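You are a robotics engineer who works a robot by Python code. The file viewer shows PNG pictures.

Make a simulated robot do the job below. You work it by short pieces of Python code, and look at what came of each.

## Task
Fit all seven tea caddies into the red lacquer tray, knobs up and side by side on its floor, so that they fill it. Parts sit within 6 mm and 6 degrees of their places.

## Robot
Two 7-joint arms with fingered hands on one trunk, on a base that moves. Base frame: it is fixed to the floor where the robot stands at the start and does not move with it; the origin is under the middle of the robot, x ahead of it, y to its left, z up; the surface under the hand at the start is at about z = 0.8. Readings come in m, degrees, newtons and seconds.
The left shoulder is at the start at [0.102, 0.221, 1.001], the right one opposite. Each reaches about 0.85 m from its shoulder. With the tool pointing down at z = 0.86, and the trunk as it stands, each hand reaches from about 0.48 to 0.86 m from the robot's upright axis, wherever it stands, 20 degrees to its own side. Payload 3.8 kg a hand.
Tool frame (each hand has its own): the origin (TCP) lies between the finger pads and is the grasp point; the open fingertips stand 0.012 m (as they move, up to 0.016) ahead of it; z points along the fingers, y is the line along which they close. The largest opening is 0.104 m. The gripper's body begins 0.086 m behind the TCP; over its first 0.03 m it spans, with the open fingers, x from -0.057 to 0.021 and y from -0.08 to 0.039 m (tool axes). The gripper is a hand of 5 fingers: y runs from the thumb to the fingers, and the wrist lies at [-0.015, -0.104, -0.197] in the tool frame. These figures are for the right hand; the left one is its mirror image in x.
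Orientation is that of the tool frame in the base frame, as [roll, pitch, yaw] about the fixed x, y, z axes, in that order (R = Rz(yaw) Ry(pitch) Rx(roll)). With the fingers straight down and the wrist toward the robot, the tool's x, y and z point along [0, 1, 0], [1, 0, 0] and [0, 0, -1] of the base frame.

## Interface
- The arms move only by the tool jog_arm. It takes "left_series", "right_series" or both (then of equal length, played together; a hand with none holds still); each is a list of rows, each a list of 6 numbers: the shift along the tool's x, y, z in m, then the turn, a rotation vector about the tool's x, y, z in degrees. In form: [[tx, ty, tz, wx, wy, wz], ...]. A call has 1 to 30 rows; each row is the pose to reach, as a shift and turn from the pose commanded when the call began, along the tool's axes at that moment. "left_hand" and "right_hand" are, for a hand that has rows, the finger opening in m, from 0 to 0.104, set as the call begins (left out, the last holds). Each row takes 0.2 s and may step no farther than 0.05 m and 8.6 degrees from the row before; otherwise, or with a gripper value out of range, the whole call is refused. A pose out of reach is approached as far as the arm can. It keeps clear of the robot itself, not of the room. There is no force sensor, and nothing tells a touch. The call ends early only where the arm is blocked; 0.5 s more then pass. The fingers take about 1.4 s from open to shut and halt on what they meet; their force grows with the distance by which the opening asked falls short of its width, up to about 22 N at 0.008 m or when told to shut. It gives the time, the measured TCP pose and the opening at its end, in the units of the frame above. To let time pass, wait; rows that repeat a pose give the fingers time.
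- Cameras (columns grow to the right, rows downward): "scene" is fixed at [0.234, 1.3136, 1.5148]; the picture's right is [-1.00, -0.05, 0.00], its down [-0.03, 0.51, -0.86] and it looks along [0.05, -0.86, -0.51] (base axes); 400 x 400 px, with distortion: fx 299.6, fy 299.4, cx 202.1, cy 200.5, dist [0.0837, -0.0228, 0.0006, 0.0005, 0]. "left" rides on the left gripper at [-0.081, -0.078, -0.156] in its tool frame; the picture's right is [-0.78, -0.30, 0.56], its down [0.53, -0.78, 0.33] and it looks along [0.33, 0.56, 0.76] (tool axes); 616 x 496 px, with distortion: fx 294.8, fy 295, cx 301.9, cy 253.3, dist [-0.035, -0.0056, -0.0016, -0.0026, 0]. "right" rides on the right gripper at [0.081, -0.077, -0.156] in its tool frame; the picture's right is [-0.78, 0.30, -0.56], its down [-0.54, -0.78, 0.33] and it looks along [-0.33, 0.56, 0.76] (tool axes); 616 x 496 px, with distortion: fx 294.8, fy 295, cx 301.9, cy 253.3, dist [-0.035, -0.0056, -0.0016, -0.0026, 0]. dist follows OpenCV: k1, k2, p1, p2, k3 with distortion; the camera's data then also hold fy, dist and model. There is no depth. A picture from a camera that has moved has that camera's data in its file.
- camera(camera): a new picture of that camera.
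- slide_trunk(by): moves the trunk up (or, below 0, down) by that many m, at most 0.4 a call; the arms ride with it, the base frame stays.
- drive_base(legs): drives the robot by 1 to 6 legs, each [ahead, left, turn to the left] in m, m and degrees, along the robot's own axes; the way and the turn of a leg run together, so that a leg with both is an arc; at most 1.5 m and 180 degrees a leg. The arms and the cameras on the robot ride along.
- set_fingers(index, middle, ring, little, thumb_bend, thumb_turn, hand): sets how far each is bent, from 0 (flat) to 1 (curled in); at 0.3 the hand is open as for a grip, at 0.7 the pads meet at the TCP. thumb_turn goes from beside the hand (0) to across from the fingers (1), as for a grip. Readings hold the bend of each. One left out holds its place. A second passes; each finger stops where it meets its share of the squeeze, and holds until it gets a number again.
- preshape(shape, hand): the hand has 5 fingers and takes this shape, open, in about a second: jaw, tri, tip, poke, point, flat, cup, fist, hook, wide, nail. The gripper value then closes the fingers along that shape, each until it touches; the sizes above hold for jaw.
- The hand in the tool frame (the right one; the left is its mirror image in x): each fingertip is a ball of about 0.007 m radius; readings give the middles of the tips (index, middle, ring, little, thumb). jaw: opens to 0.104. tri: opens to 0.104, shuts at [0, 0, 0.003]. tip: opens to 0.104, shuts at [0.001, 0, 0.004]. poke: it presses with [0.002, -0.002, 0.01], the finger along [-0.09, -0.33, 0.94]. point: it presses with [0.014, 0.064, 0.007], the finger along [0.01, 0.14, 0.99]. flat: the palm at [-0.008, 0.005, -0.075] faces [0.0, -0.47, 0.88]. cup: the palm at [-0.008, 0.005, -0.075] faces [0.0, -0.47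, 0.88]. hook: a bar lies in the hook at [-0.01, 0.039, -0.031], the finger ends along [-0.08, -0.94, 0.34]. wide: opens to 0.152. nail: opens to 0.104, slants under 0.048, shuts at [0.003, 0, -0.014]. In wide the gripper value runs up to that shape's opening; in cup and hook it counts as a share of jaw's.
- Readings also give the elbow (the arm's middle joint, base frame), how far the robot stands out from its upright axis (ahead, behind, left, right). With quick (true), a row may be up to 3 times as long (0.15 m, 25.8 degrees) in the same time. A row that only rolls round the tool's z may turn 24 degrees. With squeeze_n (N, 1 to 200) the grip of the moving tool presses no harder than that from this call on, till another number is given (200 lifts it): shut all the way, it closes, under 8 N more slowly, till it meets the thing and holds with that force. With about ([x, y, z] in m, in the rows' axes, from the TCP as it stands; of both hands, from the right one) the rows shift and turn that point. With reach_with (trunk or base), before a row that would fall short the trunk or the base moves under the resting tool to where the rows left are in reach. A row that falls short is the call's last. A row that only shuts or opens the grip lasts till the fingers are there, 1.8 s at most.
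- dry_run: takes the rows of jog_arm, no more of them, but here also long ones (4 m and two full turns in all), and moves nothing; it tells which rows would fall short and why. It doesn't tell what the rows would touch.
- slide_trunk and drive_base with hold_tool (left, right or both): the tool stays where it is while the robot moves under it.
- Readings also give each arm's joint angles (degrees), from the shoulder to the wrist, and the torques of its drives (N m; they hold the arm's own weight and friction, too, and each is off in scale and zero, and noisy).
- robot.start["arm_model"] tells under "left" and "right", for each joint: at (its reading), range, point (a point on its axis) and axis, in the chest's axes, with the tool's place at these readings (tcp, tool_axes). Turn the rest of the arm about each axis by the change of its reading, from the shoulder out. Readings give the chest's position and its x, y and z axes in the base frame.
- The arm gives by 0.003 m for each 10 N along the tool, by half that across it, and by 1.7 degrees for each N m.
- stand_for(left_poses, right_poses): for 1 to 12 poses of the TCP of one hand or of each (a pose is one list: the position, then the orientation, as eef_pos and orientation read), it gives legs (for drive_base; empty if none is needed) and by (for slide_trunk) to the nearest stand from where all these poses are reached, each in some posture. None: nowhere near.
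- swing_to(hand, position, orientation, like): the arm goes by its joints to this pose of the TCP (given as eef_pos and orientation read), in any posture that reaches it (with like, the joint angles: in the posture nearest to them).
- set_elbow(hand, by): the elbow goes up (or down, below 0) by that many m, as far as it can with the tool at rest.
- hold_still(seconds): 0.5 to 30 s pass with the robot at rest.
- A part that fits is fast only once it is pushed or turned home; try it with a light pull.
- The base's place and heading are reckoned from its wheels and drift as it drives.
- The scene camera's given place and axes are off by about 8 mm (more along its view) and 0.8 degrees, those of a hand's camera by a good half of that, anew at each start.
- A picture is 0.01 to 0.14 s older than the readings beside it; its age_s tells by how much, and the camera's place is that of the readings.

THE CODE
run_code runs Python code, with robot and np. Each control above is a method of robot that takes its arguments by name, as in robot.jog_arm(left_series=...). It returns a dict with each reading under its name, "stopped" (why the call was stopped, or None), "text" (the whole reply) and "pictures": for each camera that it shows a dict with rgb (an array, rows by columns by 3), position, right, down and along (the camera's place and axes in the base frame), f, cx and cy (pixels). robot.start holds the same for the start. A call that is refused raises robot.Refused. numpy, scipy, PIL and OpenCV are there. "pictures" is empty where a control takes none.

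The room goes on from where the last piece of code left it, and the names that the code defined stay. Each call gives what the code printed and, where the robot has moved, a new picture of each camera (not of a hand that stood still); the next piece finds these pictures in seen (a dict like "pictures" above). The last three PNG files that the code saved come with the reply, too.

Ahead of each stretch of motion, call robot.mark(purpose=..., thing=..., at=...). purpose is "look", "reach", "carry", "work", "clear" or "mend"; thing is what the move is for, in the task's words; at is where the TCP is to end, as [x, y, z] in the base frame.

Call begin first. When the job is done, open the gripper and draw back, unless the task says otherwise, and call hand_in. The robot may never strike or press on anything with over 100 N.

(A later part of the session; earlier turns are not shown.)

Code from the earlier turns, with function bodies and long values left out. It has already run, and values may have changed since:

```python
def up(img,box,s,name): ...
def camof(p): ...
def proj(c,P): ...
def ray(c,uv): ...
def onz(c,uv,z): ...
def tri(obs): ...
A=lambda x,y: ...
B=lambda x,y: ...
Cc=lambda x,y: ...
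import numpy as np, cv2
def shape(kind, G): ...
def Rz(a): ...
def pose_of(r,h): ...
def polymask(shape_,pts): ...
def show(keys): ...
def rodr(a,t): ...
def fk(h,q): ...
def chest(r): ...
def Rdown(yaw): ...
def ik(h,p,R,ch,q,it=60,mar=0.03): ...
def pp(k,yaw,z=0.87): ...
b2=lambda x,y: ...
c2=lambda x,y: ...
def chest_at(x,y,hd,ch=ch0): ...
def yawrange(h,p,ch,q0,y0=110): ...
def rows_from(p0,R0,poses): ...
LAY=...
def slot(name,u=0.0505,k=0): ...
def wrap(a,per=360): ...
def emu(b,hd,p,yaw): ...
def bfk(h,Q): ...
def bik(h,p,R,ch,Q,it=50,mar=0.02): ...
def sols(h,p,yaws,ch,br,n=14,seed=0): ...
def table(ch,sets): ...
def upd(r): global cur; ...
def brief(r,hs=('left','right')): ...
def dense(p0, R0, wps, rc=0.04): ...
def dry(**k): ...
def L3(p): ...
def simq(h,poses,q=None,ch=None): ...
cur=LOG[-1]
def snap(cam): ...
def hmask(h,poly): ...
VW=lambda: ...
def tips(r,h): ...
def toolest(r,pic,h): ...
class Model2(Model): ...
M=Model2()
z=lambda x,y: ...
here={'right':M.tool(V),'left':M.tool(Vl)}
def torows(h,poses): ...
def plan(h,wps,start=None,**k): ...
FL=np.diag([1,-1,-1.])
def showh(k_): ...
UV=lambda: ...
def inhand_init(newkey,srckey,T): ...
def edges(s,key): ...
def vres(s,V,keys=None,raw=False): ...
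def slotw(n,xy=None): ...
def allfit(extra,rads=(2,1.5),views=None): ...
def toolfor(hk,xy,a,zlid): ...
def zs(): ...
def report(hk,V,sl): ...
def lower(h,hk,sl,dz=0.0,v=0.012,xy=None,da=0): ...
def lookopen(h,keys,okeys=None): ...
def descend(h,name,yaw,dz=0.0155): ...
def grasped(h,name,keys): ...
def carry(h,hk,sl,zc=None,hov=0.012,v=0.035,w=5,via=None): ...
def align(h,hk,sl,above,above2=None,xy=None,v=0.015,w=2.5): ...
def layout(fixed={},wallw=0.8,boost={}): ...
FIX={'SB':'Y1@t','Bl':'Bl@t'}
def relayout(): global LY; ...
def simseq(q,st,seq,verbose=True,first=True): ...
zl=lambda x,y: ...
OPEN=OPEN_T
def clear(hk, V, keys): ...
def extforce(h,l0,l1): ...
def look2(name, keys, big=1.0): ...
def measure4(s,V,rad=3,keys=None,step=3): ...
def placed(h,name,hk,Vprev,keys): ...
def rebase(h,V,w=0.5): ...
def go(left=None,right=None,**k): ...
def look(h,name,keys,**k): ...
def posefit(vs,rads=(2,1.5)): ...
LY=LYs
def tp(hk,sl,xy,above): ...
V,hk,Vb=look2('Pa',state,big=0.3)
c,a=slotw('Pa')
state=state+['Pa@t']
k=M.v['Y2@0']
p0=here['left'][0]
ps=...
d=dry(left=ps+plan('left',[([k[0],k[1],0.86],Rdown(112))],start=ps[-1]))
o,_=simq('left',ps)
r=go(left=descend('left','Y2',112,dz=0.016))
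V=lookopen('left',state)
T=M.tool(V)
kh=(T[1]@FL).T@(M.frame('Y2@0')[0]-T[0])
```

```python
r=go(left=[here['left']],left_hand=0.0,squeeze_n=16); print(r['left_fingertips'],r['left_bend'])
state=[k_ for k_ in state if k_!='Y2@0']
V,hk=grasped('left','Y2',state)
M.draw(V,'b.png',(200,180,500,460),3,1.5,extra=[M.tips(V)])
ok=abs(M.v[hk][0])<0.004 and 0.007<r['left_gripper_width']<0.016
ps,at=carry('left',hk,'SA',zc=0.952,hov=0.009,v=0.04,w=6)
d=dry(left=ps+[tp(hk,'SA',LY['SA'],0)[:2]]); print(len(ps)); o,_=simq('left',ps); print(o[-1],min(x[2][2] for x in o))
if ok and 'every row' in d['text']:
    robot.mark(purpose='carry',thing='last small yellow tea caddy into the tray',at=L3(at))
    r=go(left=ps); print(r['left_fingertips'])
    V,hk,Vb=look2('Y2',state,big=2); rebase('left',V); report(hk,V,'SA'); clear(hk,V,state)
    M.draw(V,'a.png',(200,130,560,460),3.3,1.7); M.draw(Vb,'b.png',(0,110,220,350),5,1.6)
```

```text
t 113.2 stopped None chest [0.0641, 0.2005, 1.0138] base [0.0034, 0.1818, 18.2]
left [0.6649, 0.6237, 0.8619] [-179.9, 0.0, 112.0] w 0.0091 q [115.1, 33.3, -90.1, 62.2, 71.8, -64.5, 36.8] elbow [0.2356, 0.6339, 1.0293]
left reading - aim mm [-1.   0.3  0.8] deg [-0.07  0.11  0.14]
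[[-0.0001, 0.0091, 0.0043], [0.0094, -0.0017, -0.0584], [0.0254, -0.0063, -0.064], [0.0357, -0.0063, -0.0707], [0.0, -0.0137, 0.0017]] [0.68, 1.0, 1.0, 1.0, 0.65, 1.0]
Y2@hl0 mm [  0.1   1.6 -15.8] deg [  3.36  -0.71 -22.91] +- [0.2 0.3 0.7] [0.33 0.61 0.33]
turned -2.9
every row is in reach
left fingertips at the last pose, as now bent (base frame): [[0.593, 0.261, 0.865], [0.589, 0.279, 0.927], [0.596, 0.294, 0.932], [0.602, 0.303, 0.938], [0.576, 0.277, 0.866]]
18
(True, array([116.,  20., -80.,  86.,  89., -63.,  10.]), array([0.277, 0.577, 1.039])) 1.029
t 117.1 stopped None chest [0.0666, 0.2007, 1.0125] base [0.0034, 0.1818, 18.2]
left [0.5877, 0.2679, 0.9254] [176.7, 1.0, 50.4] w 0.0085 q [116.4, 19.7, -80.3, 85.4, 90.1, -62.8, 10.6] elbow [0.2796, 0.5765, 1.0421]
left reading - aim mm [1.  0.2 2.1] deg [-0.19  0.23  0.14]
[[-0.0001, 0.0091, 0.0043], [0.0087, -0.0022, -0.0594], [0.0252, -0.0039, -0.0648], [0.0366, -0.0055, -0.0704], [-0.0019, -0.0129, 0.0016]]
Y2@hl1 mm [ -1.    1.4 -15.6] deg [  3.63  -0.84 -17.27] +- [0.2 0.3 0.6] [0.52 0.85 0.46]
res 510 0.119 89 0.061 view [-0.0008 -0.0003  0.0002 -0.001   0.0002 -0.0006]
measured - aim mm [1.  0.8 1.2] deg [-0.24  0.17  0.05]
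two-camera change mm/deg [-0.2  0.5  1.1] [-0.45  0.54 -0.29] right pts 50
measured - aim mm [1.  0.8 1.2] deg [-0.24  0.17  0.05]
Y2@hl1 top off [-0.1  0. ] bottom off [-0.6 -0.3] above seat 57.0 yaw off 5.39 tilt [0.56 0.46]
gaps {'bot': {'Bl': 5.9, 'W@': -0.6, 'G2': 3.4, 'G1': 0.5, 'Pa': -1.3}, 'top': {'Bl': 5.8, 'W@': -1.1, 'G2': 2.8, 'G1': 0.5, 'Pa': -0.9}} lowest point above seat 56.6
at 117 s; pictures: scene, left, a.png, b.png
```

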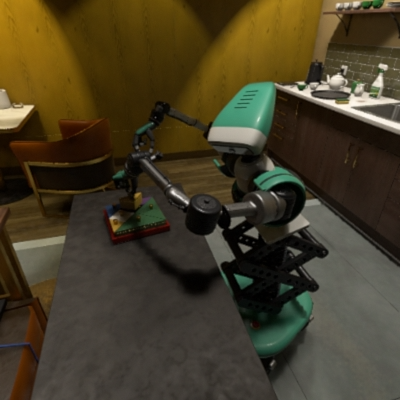

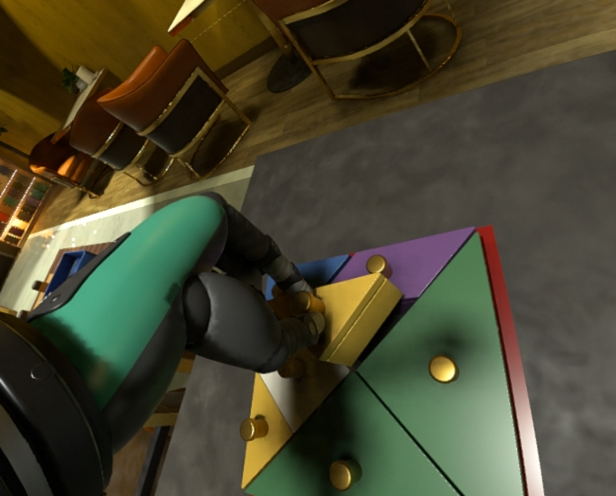

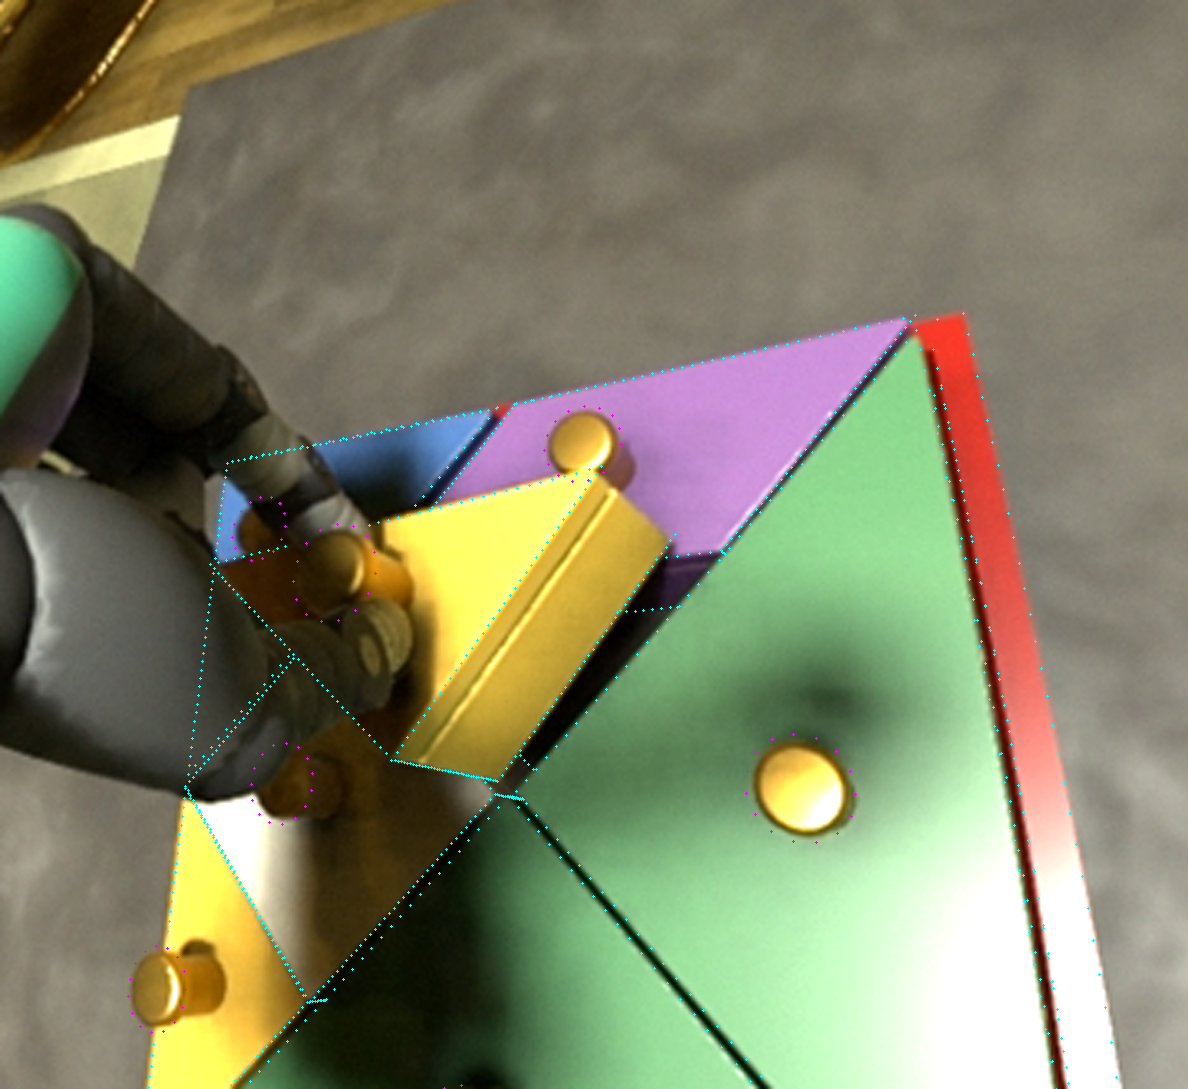

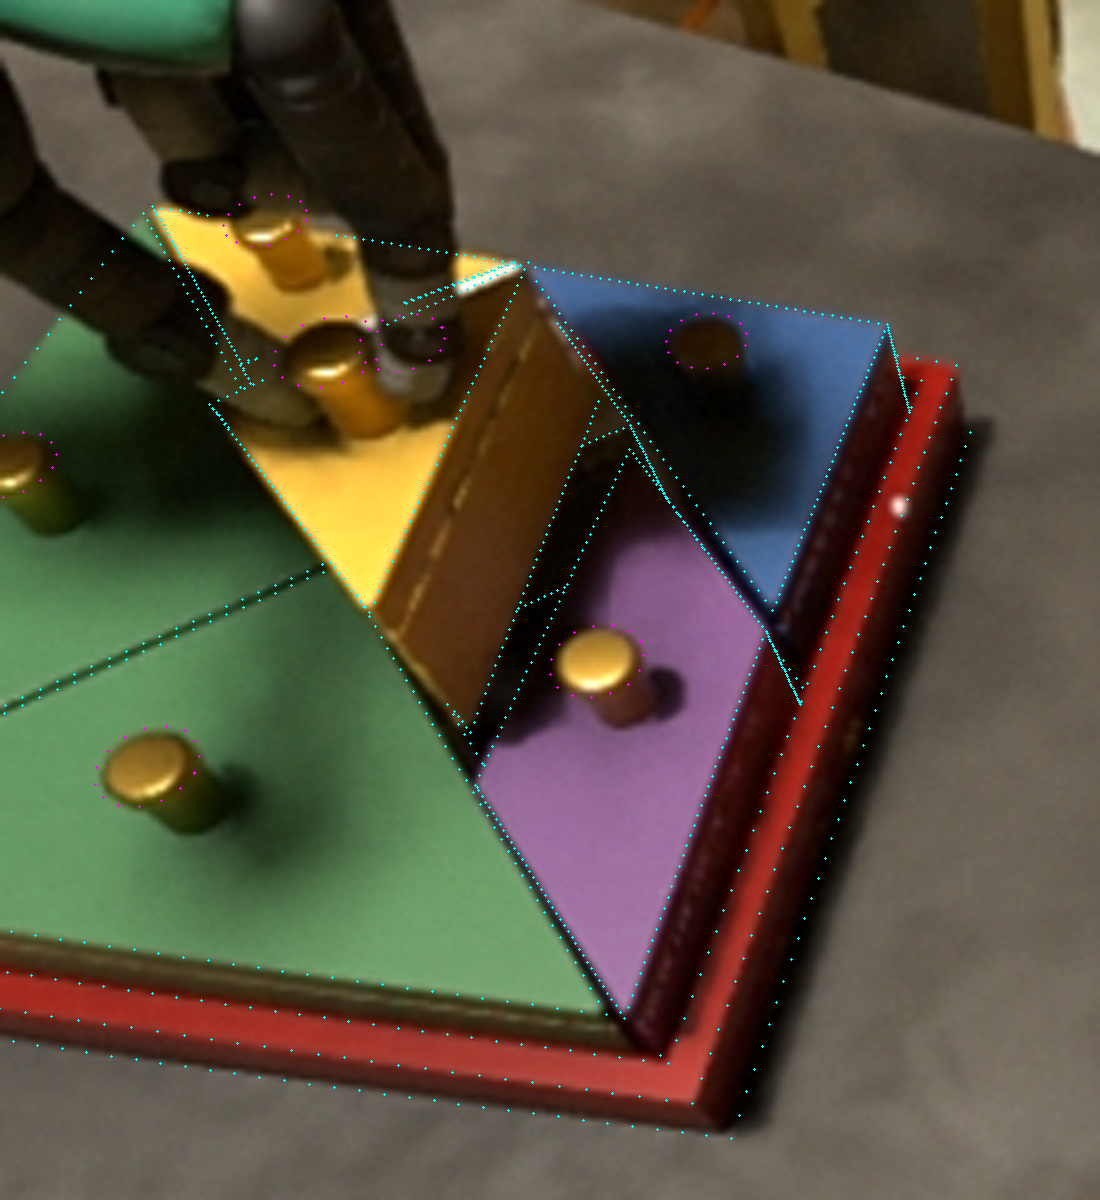

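```python
vs=[V_ for V_ in UV() if V_['i']>=26]+[V]
M.fit(state+['view%d'%V_['i'] for V_ in vs],vs,rads=(2,1.5),keys=state+['tray']); relayout()
from scipy.optimize import minimize
t=M.v['tray@0']; Rt=Rz(t[2]); oT=np.array([t[0],t[1],0])
NB={k_:((M.prism(k_,V)[0]-oT)@Rt)[:,:2] for k_ in state}
def gaps(x):
    q=shape('S',M.G())@Rz(np.radians(x[2]))[:2,:2].T+LY['SA']+x[:2]/1000; g={}
    for k_,w in NB.items():
        best=-1
        for A_,B_ in((q,w),(w,q)):
            for i in range(len(A_)):
                e=A_[(i+1)%len(A_)]-A_[i]; n=np.array([e[1],-e[0]])/np.linalg.norm(e); best=max(best,((B_-A_[i])@n).min())
        g[k_]=round(float(best*1000),3)
    return g
xo=minimize(lambda x:sum(np.exp(-v/0.3) for v in gaps(x).values()),[0.1,0.1,0.3],method='Nelder-Mead',options=dict(initial_simplex=[[0,0,0],[1,0,0],[0,1,0],[0,0,1]])).x; print(xo,gaps(xo))
LY['SA']=LY['SA']+xo[:2]/1000; LAY['SA']=(LAY['SA'][0],float(xo[2]))
rebase('left',V)
r=go(left=align('left',hk,'SA',0.0495,v=0.004,w=1.5)); print(r['left_fingertips'],r['left_joint torques'])
V,hk,Vb=look2('Y2',state,big=0.7); rebase('left',V); report(hk,V,'SA'); clear(hk,V,state)
M.draw(V,'a.png',(240,220,440,420),6,1.7); M.draw(Vb,'b.png',(20,140,180,300),7,1.6)
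```

```text
from nominal {'Pa': [-2.9, 0.2], 'Bl': [1.3, 1.1], 'SA': [0.7, 1.9], 'W': [2.1, 2.2], 'SB': [1.3, 0.9], 'LA': [-1.2, 1.3], 'LB': [-0.4, 1.3]}
{'Pa-wall': 2.3, 'Pa-wall#1': 2.3, 'Bl-wall': 2.3, 'Bl-Pa': 3.6, 'SA-Pa': 1.6, 'SA-Bl': 3.2, 'W-wall': 1.7, 'W-Bl': 1.4, 'W-SA': 2.8, 'SB-wall': 2.0, 'SB-wall#12': 3.7, 'SB-Bl': 3.3, 'SB-W': -0.0, 'LA-wall': 3.4, 'LA-wall#16': 2.1, 'LA-Pa': 1.1, 'LA-SA': 2.5, 'LB-wall#22': 2.1, 'LB-SA': 1.8, 'LB-W': 2.7, 'LB-SB': 3.0, 'LB-LA': 2.2}
[0.5304 0.3277 0.0789] {'Y1@t': 71.294, 'Bl@t': 3.215, 'W@t': 2.13, 'G2@t': 2.136, 'G1@t': 2.827, 'Pa@t': 2.017}
measured - aim mm [1.1 0.6 1.3] deg [-0.15  0.2   0.02]
t 118.5 stopped None chest [0.0666, 0.2008, 1.0125] base [0.0034, 0.1818, 18.2]
left [0.5879, 0.2694, 0.9176] [176.9, 0.4, 45.3] w 0.0085 q [114.6, 19.4, -79.2, 83.9, 92.4, -62.9, 3.0] elbow [0.2801, 0.5754, 1.0293]
left reading - aim mm [-0.3  0.6  0.6] deg [-0.01  0.12  0.3 ]
[[-0.0001, 0.0091, 0.0043], [0.0087, -0.0022, -0.0594], [0.0252, -0.0039, -0.0648], [0.0366, -0.0055, -0.0704], [-0.0014, -0.0128, 0.002]] [16.03, -0.92, 8.37, 0.03, 0.18, 0.92, -0.11]
Y2@hl2 mm [ -1.    1.7 -14.8] deg [  3.36  -0.5  -17.99] +- [0.2 0.3 0.6] [0.37 0.59 0.34]
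res 653 0.116 90 0.066 view [ 0.0004 -0.0021  0.0003 -0.0011 -0.0007 -0.0001]
measured - aim mm [-0.3 -0.2  0.1] deg [-0.02 -0.04  0.15]
two-camera change mm/deg [-0.1  0.3  0.6] [-0.22  0.39 -0.17] right pts 57
measured - aim mm [-0.1 -0.2 -0.1] deg [-0.08  0.04  0.11]
Y2@hl2 top off [-0.2  0. ] bottom off [-0.4 -0.1] above seat 49.7 yaw off -0.5 tilt [0.25 0.15]
gaps {'bot': {'Bl': 3.3, 'W@': 2.4, 'G2': 2.1, 'G1': 2.2, 'Pa': 1.5}, 'top': {'Bl': 3.2, 'W@': 2.1, 'G2': 2.1, 'G1': 2.2, 'Pa': 1.7}} lowest point above seat 49.5
at 119 s; pictures: scene, left, a.png, b.png
```

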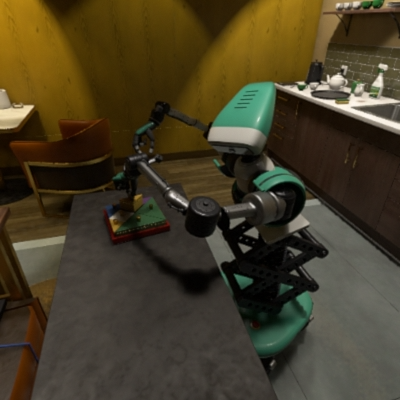

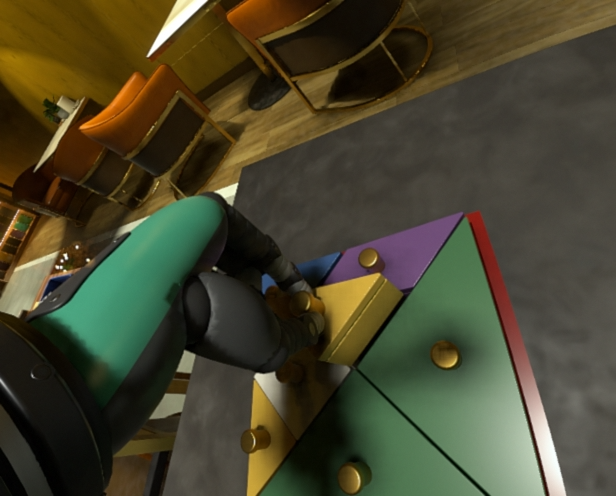

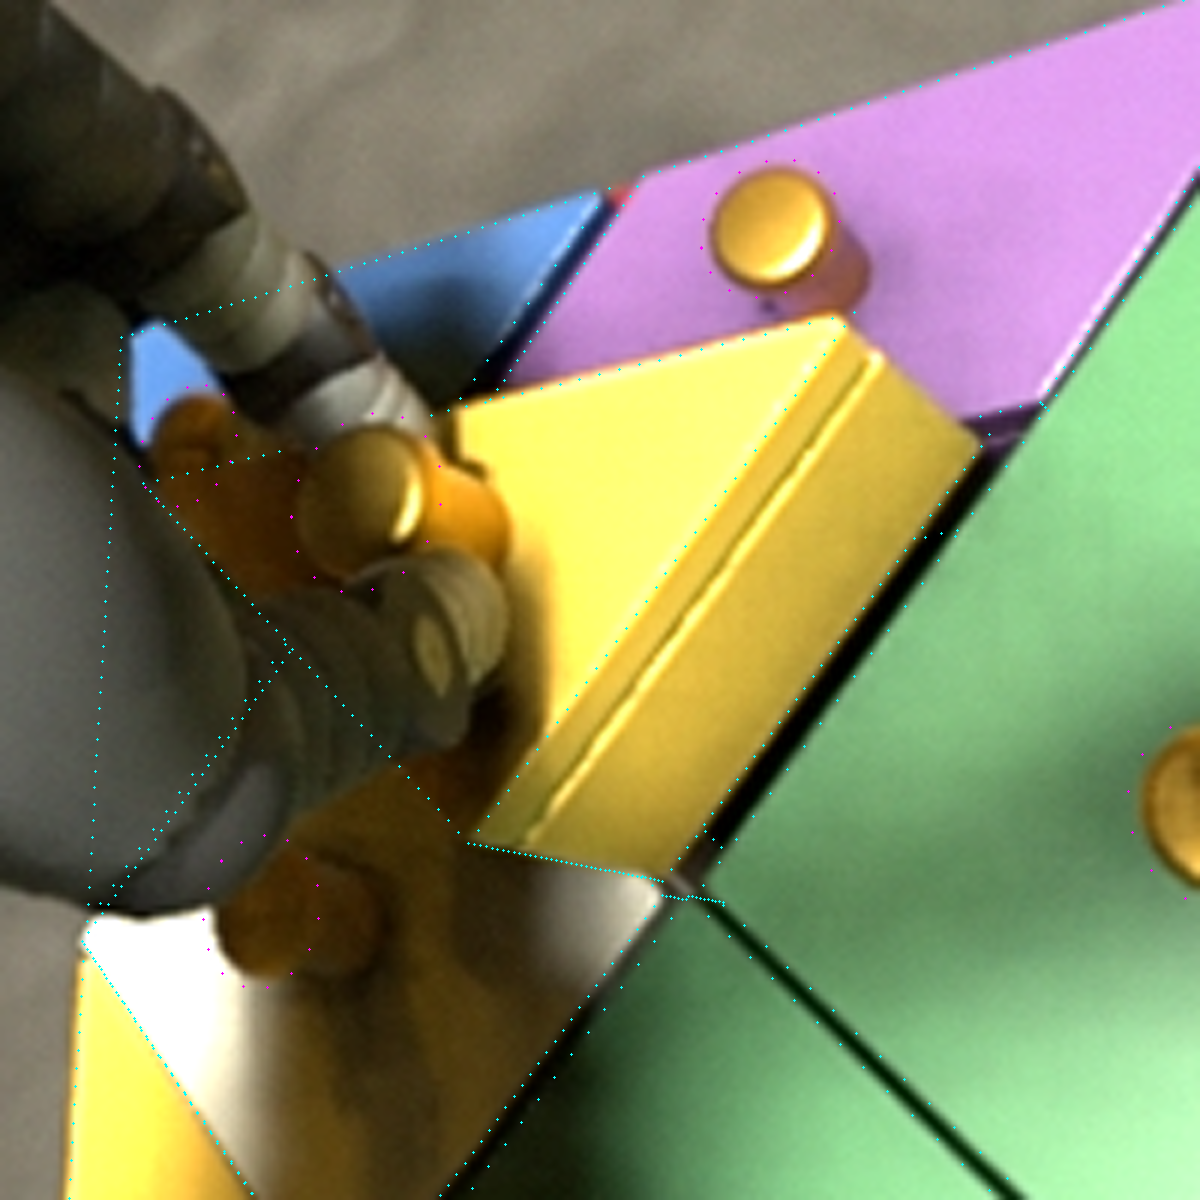

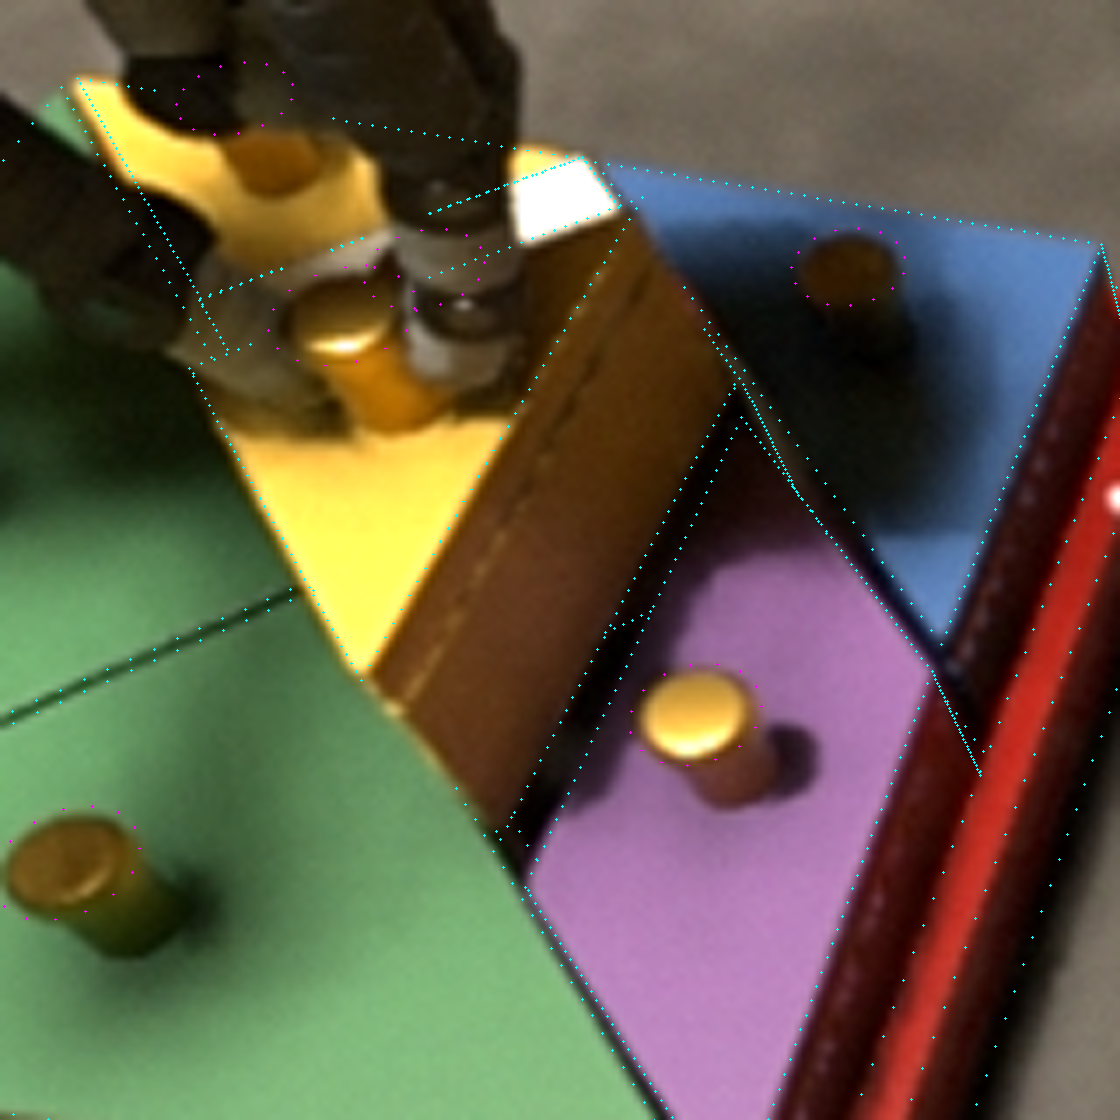

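```python
r=go(left=align('left',hk,'SA',0.048,0.035,v=0.005,w=0.8)); print(r['left_fingertips'],r['left_joint torques'])
V,hk,Vb=look2('Y2',state,big=0.4); rebase('left',V); report(hk,V,'SA'); clear(hk,V,state)
M.draw(V,'a.png',(240,220,440,420),6,1.7); M.draw(Vb,'b.png',(20,140,180,300),7,1.6)
```

```text
t 120.0 stopped None chest [0.0666, 0.2008, 1.0125] base [0.0034, 0.1818, 18.2]
left [0.5871, 0.2675, 0.9028] [176.7, -0.4, 45.8] w 0.0085 q [113.6, 19.7, -80.2, 85.3, 90.3, -61.6, 4.4] elbow [0.2795, 0.5802, 1.0288]
left reading - aim mm [-1.1 -1.1  0.6] deg [ 0.25 -0.47  0.2 ]
[[-0.0001, 0.0091, 0.0043], [0.0087, -0.0022, -0.0594], [0.0252, -0.0039, -0.0648], [0.0366, -0.0055, -0.0704], [-0.0014, -0.0128, 0.002]] [16.12, -0.23, 8.33, 0.58, 0.1, 0.94, -0.03]
Y2@hl3 mm [ -0.9   1.9 -14.8] deg [  3.91   0.13 -19.66] +- [0.7 0.4 0.7] [1.48 2.85 1.12]
res 581 0.077 56 0.066 view [ 0.0013  0.0014 -0.0009  0.0007 -0.      0.0003]
measured - aim mm [ 0.1 -0.7  0.5] deg [ 0.26 -0.33 -0.04]
two-camera change mm/deg [0.1 0.1 0.4] [-0.73  0.07 -0.05] right pts 29
measured - aim mm [ 0.1 -0.7  0.5] deg [ 0.26 -0.32 -0.04]
Y2@hl3 top off [ 0.2 -0.5] bottom off [ 0.3 -0.4] above seat 35.4 yaw off -1.61 tilt [-0.1  -0.02]
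gaps {'bot': {'Bl': 2.1, 'W@': 1.7, 'G2': 3.3, 'G1': 2.1, 'Pa': 0.4}, 'top': {'Bl': 2.1, 'W@': 1.7, 'G2': 3.3, 'G1': 2.0, 'Pa': 0.3}} lowest point above seat 35.3
at 120 s; pictures: scene, left, a.png, b.png
```

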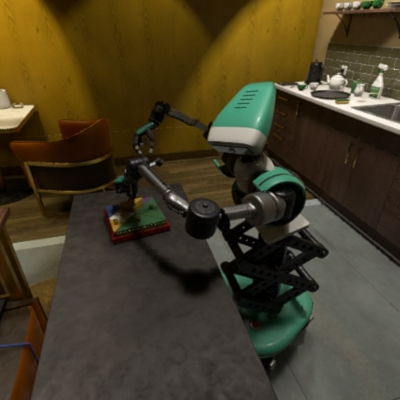

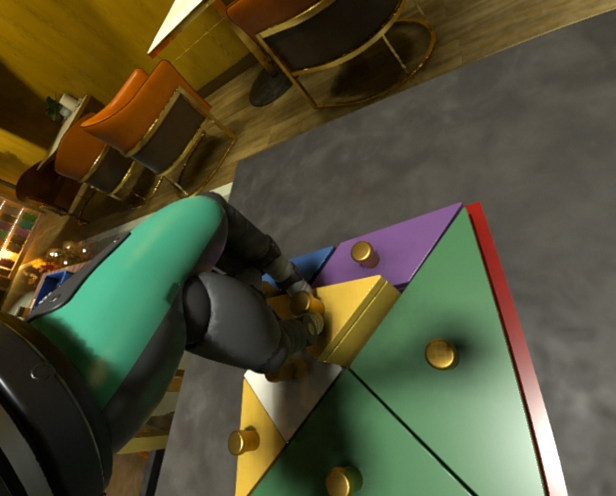

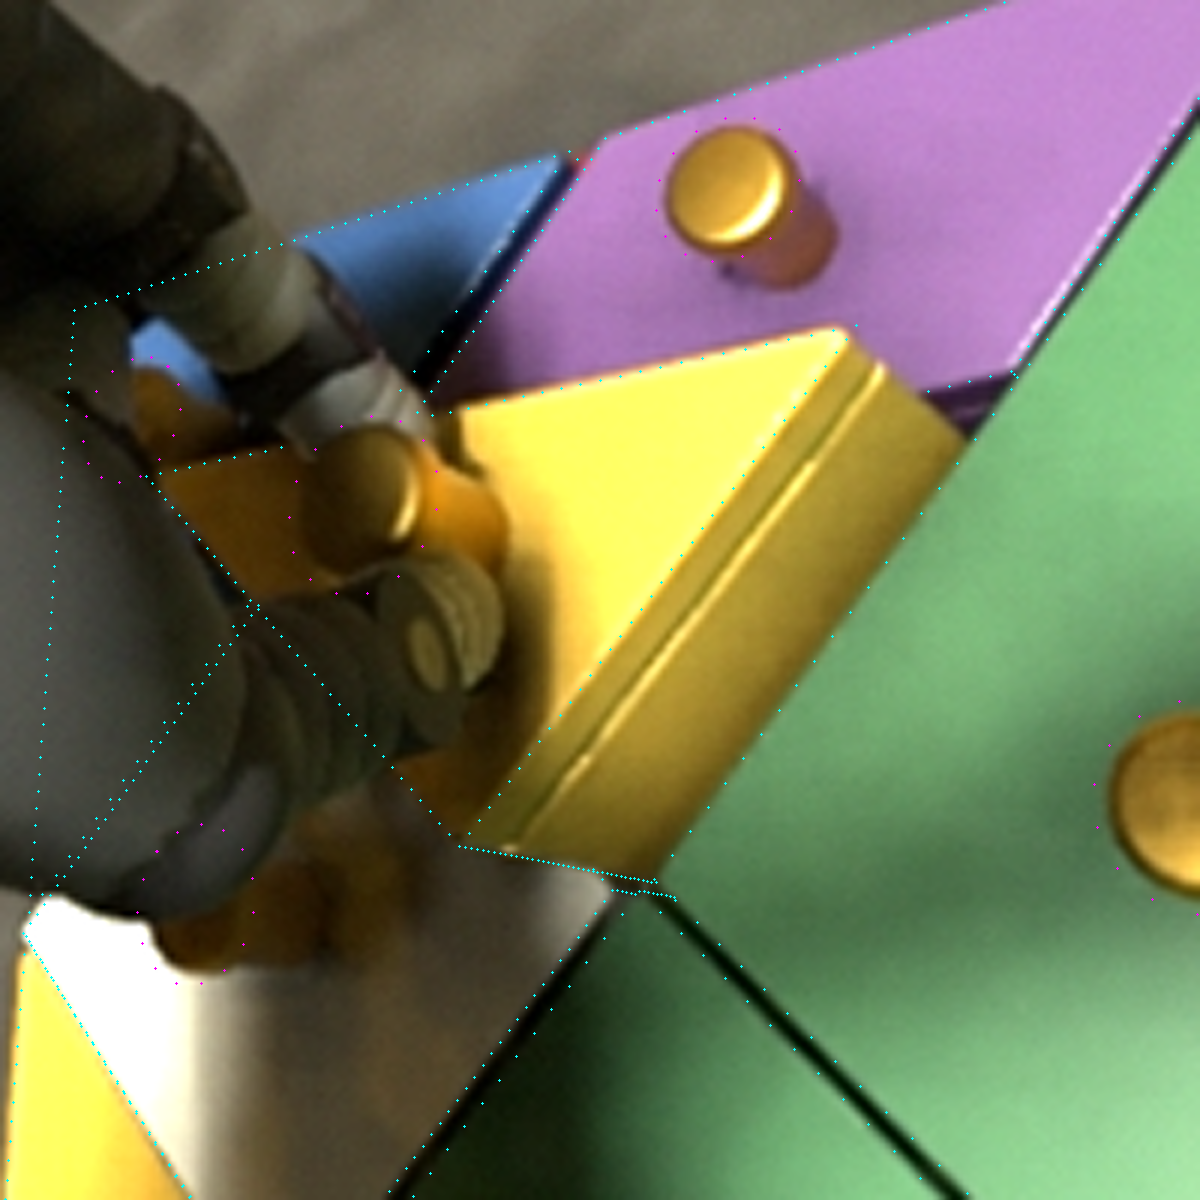

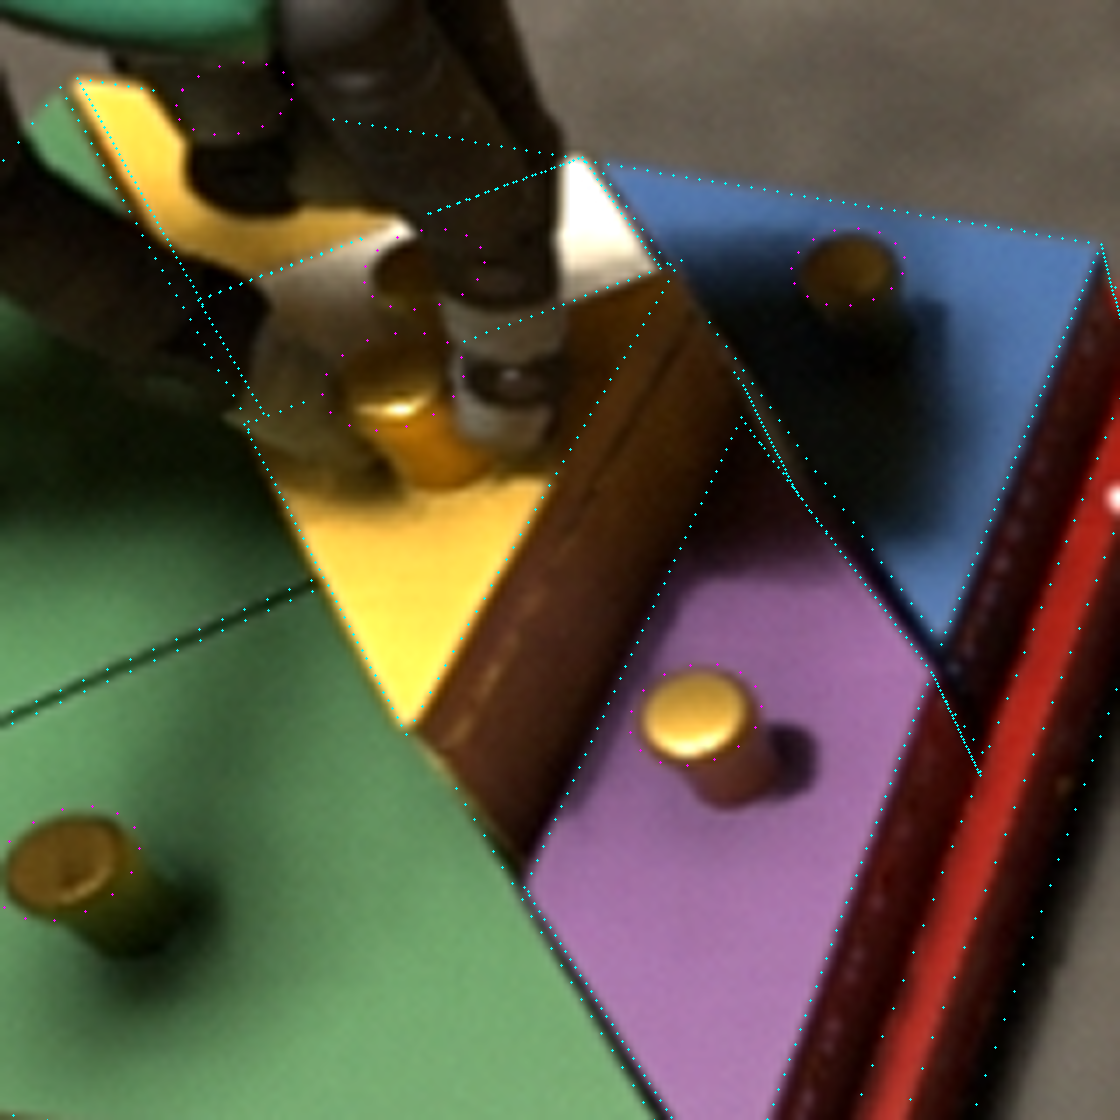

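```python
r=go(left=align('left',hk,'SA',0.031,0.0003,v=0.007,w=0.8)); print(r['left_fingertips'],r['left_joint torques'])
V,hk,Vb=look2('Y2',state,big=0.3); rebase('left',V); report(hk,V,'SA'); clear(hk,V,state)
M.draw(V,'a.png',(240,220,440,420),6,1.7); M.draw(Vb,'b.png',(20,140,180,300),7,1.6)
```

```text
t 122.1 stopped None chest [0.0663, 0.2006, 1.0128] base [0.0034, 0.1817, 18.2]
left [0.5868, 0.2683, 0.8679] [176.9, -0.2, 47.4] w 0.0085 q [111.3, 20.9, -83.2, 87.7, 86.7, -57.8, 7.6] elbow [0.2761, 0.582, 1.0169]
left reading - aim mm [-1.2  0.   0.3] deg [0.05 0.06 0.23]
[[-0.0001, 0.0091, 0.0043], [0.0087, -0.0022, -0.0594], [0.0252, -0.0039, -0.0648], [0.0366, -0.0055, -0.0704], [-0.0014, -0.0128, 0.002]] [15.68, -0.39, 8.2, 0.66, 0.01, 0.86, -0.14]
Y2@hl4 mm [ -0.5   1.8 -14.5] deg [  3.38  -1.69 -18.99] +- [0.6 0.4 0.9] [1.33 3.01 1.18]
res 664 0.072 49 0.056 view [ 0.0004 -0.0001  0.0001 -0.0006 -0.0008 -0.0004]
measured - aim mm [ 0.1  0.3 -0.5] deg [ 0.01 -0.01  0.16]
two-camera change mm/deg [ 1.4 -2.6 -5. ] [-0.45 -6.65  2.33] right pts 3
measured - aim mm [ 0.1  0.3 -0.5] deg [ 0.01 -0.01  0.16]
Y2@hl4 top off [ 2.8 -2.1] bottom off [9.2 0. ] above seat -5.1 yaw off 3.29 tilt [-8.08 -2.7 ]
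gaps {'bot': {'Bl': -1.6, 'W@': -6.5, 'G2': 7.3, 'Pa': 0.9}, 'top': {'Bl': 1.4, 'W@': -0.6, 'G2': 4.3, 'G1': 5.0, 'Pa': -1.1}} lowest point above seat -12.1
at 122 s; pictures: scene, left, a.png, b.png
```

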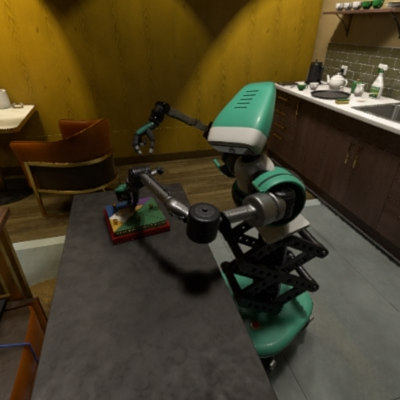

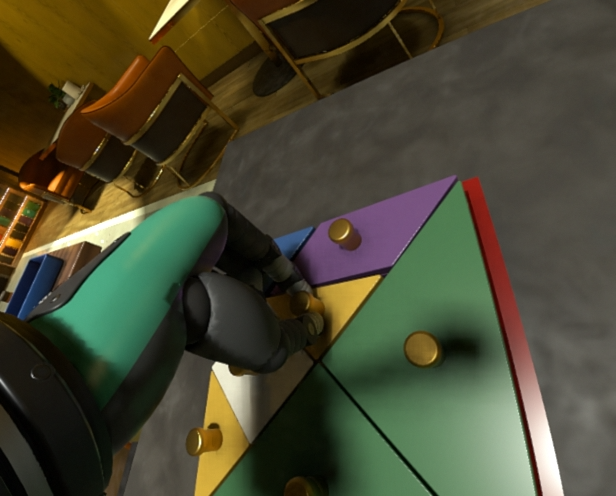

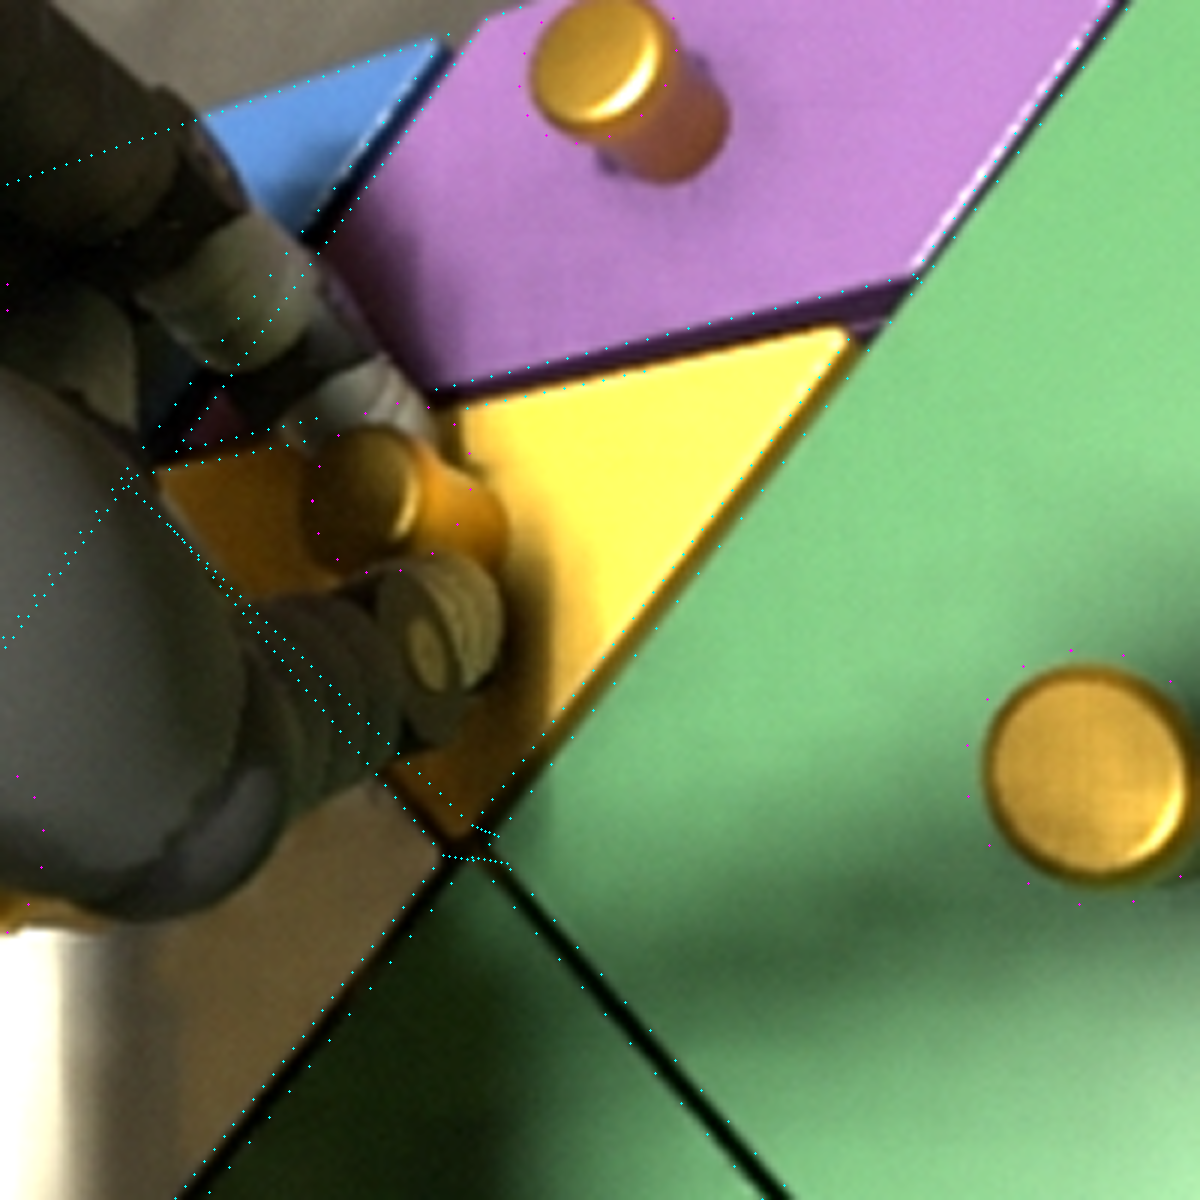

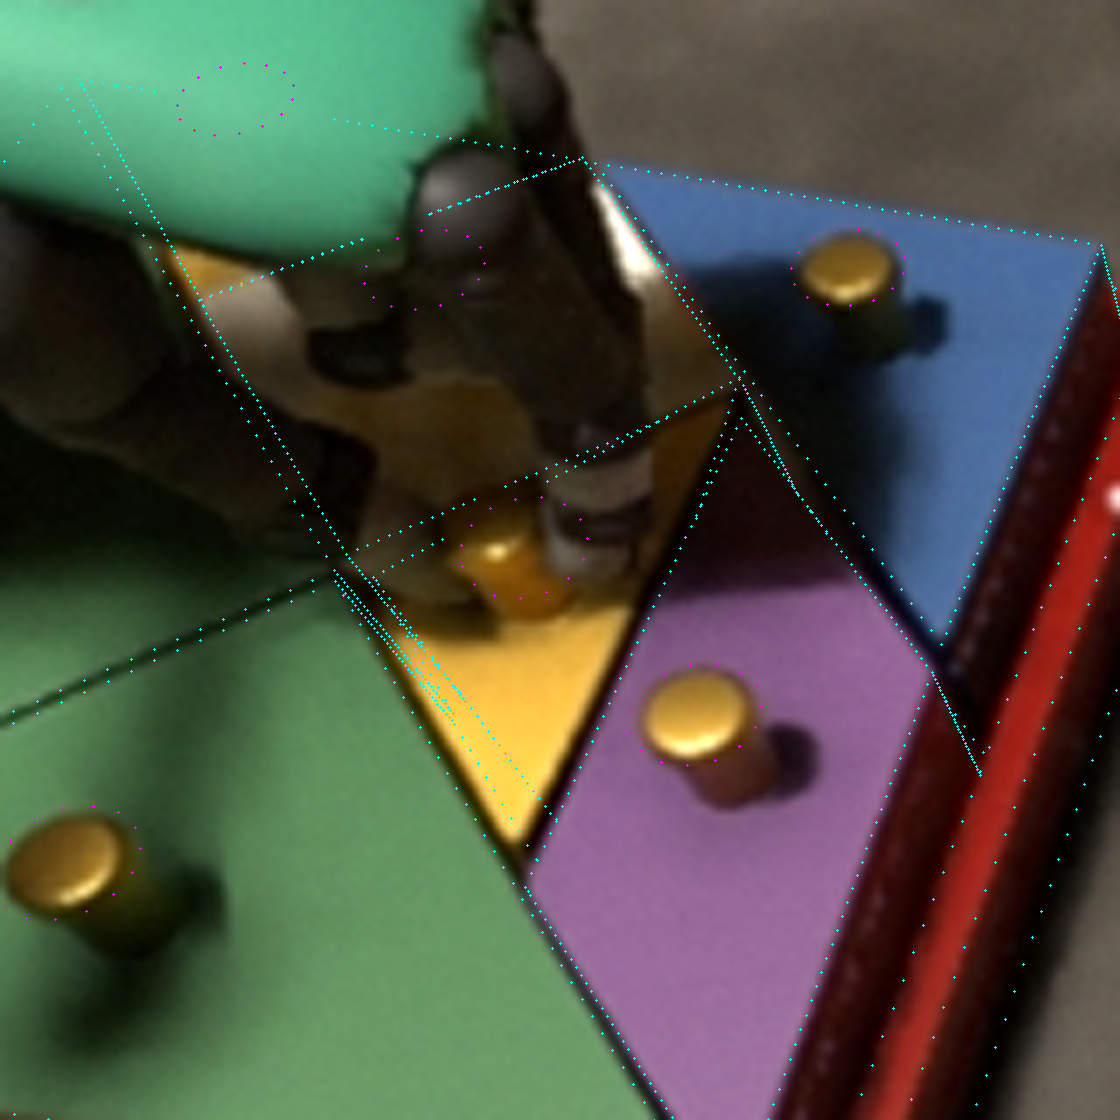

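```python
pos=np.array([0.49,0.46,1.0]); R=Rdown(50)
robot.mark(purpose='clear',thing='last small yellow tea caddy',at=L3(pos))
r=go(left=[here['left']],left_hand=0.034)
p0,R0=here['left']; tl,Rl=M.mount('left'); c=dict(R=Rl@R.T,t=pos+R@tl,K=V['c']['K'],d=V['c']['d']); print(proj(c,M.tray()['to']).round(0).tolist())
ps=plan('left',[([p0[0],p0[1],0.95],R0,0.04),(pos,R)],v=0.045)
d=dry(left=ps)
if 'every row' in d['text']:
    r=go(left=ps); brief(r)
    c,a=slotw('SA'); M.add('Y2@t',[c[0],c[1],a],[.004,.004,.1]); state=state+['Y2@t']; FIX['SA']='Y2@t'
    V=lookopen('left',state)
    _,pr_=snap('right'); VR=M.addview(pr_,'right',state,cur,mask=hmask('right',OPEN),base='base1'); M.fit(['view%d'%VR['i']],[VR],rads=(4,3,2))
    M.draw(V,'a.png',(260,0,616,330),3.6,1.4); M.draw(VR,'b.png',(0,110,220,350),5,1.4)
```

```text
t 123.8 stopped None chest [0.0664, 0.2007, 1.0128] base [0.0034, 0.1818, 18.2]
left [0.5868, 0.2684, 0.8679] [176.9, -0.2, 47.4] w 0.0358 q [111.3, 20.9, -83.2, 87.7, 86.7, -57.8, 7.6] elbow [0.2769, 0.5838, 1.016]
left reading - aim mm [-1.2 -0.1  0.5] deg [0.05 0.06 0.15]
[[308.0, 284.0], [495.0, 254.0], [456.0, 94.0], [311.0, 154.0]]
every row is in reach
left fingertips at the last pose, as now bent (base frame): [[0.508, 0.444, 0.996], [0.491, 0.469, 1.048], [0.5, 0.483, 1.057], [0.506, 0.493, 1.063], [0.469, 0.476, 0.997]]
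t 126.1 stopped None chest [0.0667, 0.2006, 1.0122] base [0.0034, 0.1817, 18.2]
left [0.4873, 0.4598, 1.0011] [179.9, -0.2, 50.3] w 0.0358 q [119.2, 49.7, -69.4, 99.0, 104.5, -79.6, -4.0] elbow [0.1642, 0.6822, 1.0488]
left reading - aim mm [-2.7 -0.2  1.1] deg [ 0.09 -0.2   0.3 ]
t 126.1 stopped None chest [0.0667, 0.2006, 1.0122] base [0.0034, 0.1817, 18.2]
left [0.4873, 0.4598, 1.0011] [179.9, -0.2, 50.3] w 0.0358 q [119.2, 49.7, -69.4, 99.0, 104.5, -79.6, -4.0] elbow [0.1642, 0.6822, 1.0488]
right [0.5807, -0.0032, 0.9977] [-177.9, -24.8, 102.7] w 0.0334 q [125.8, 93.4, -75.2, 111.4, -75.3, 77.8, -145.3] elbow [0.2703, -0.274, 1.0111]
view [-0.0002  0.0001  0.0006 -0.0001  0.0003  0.0003]
at 126 s; pictures: scene, left, a.png, b.png
```

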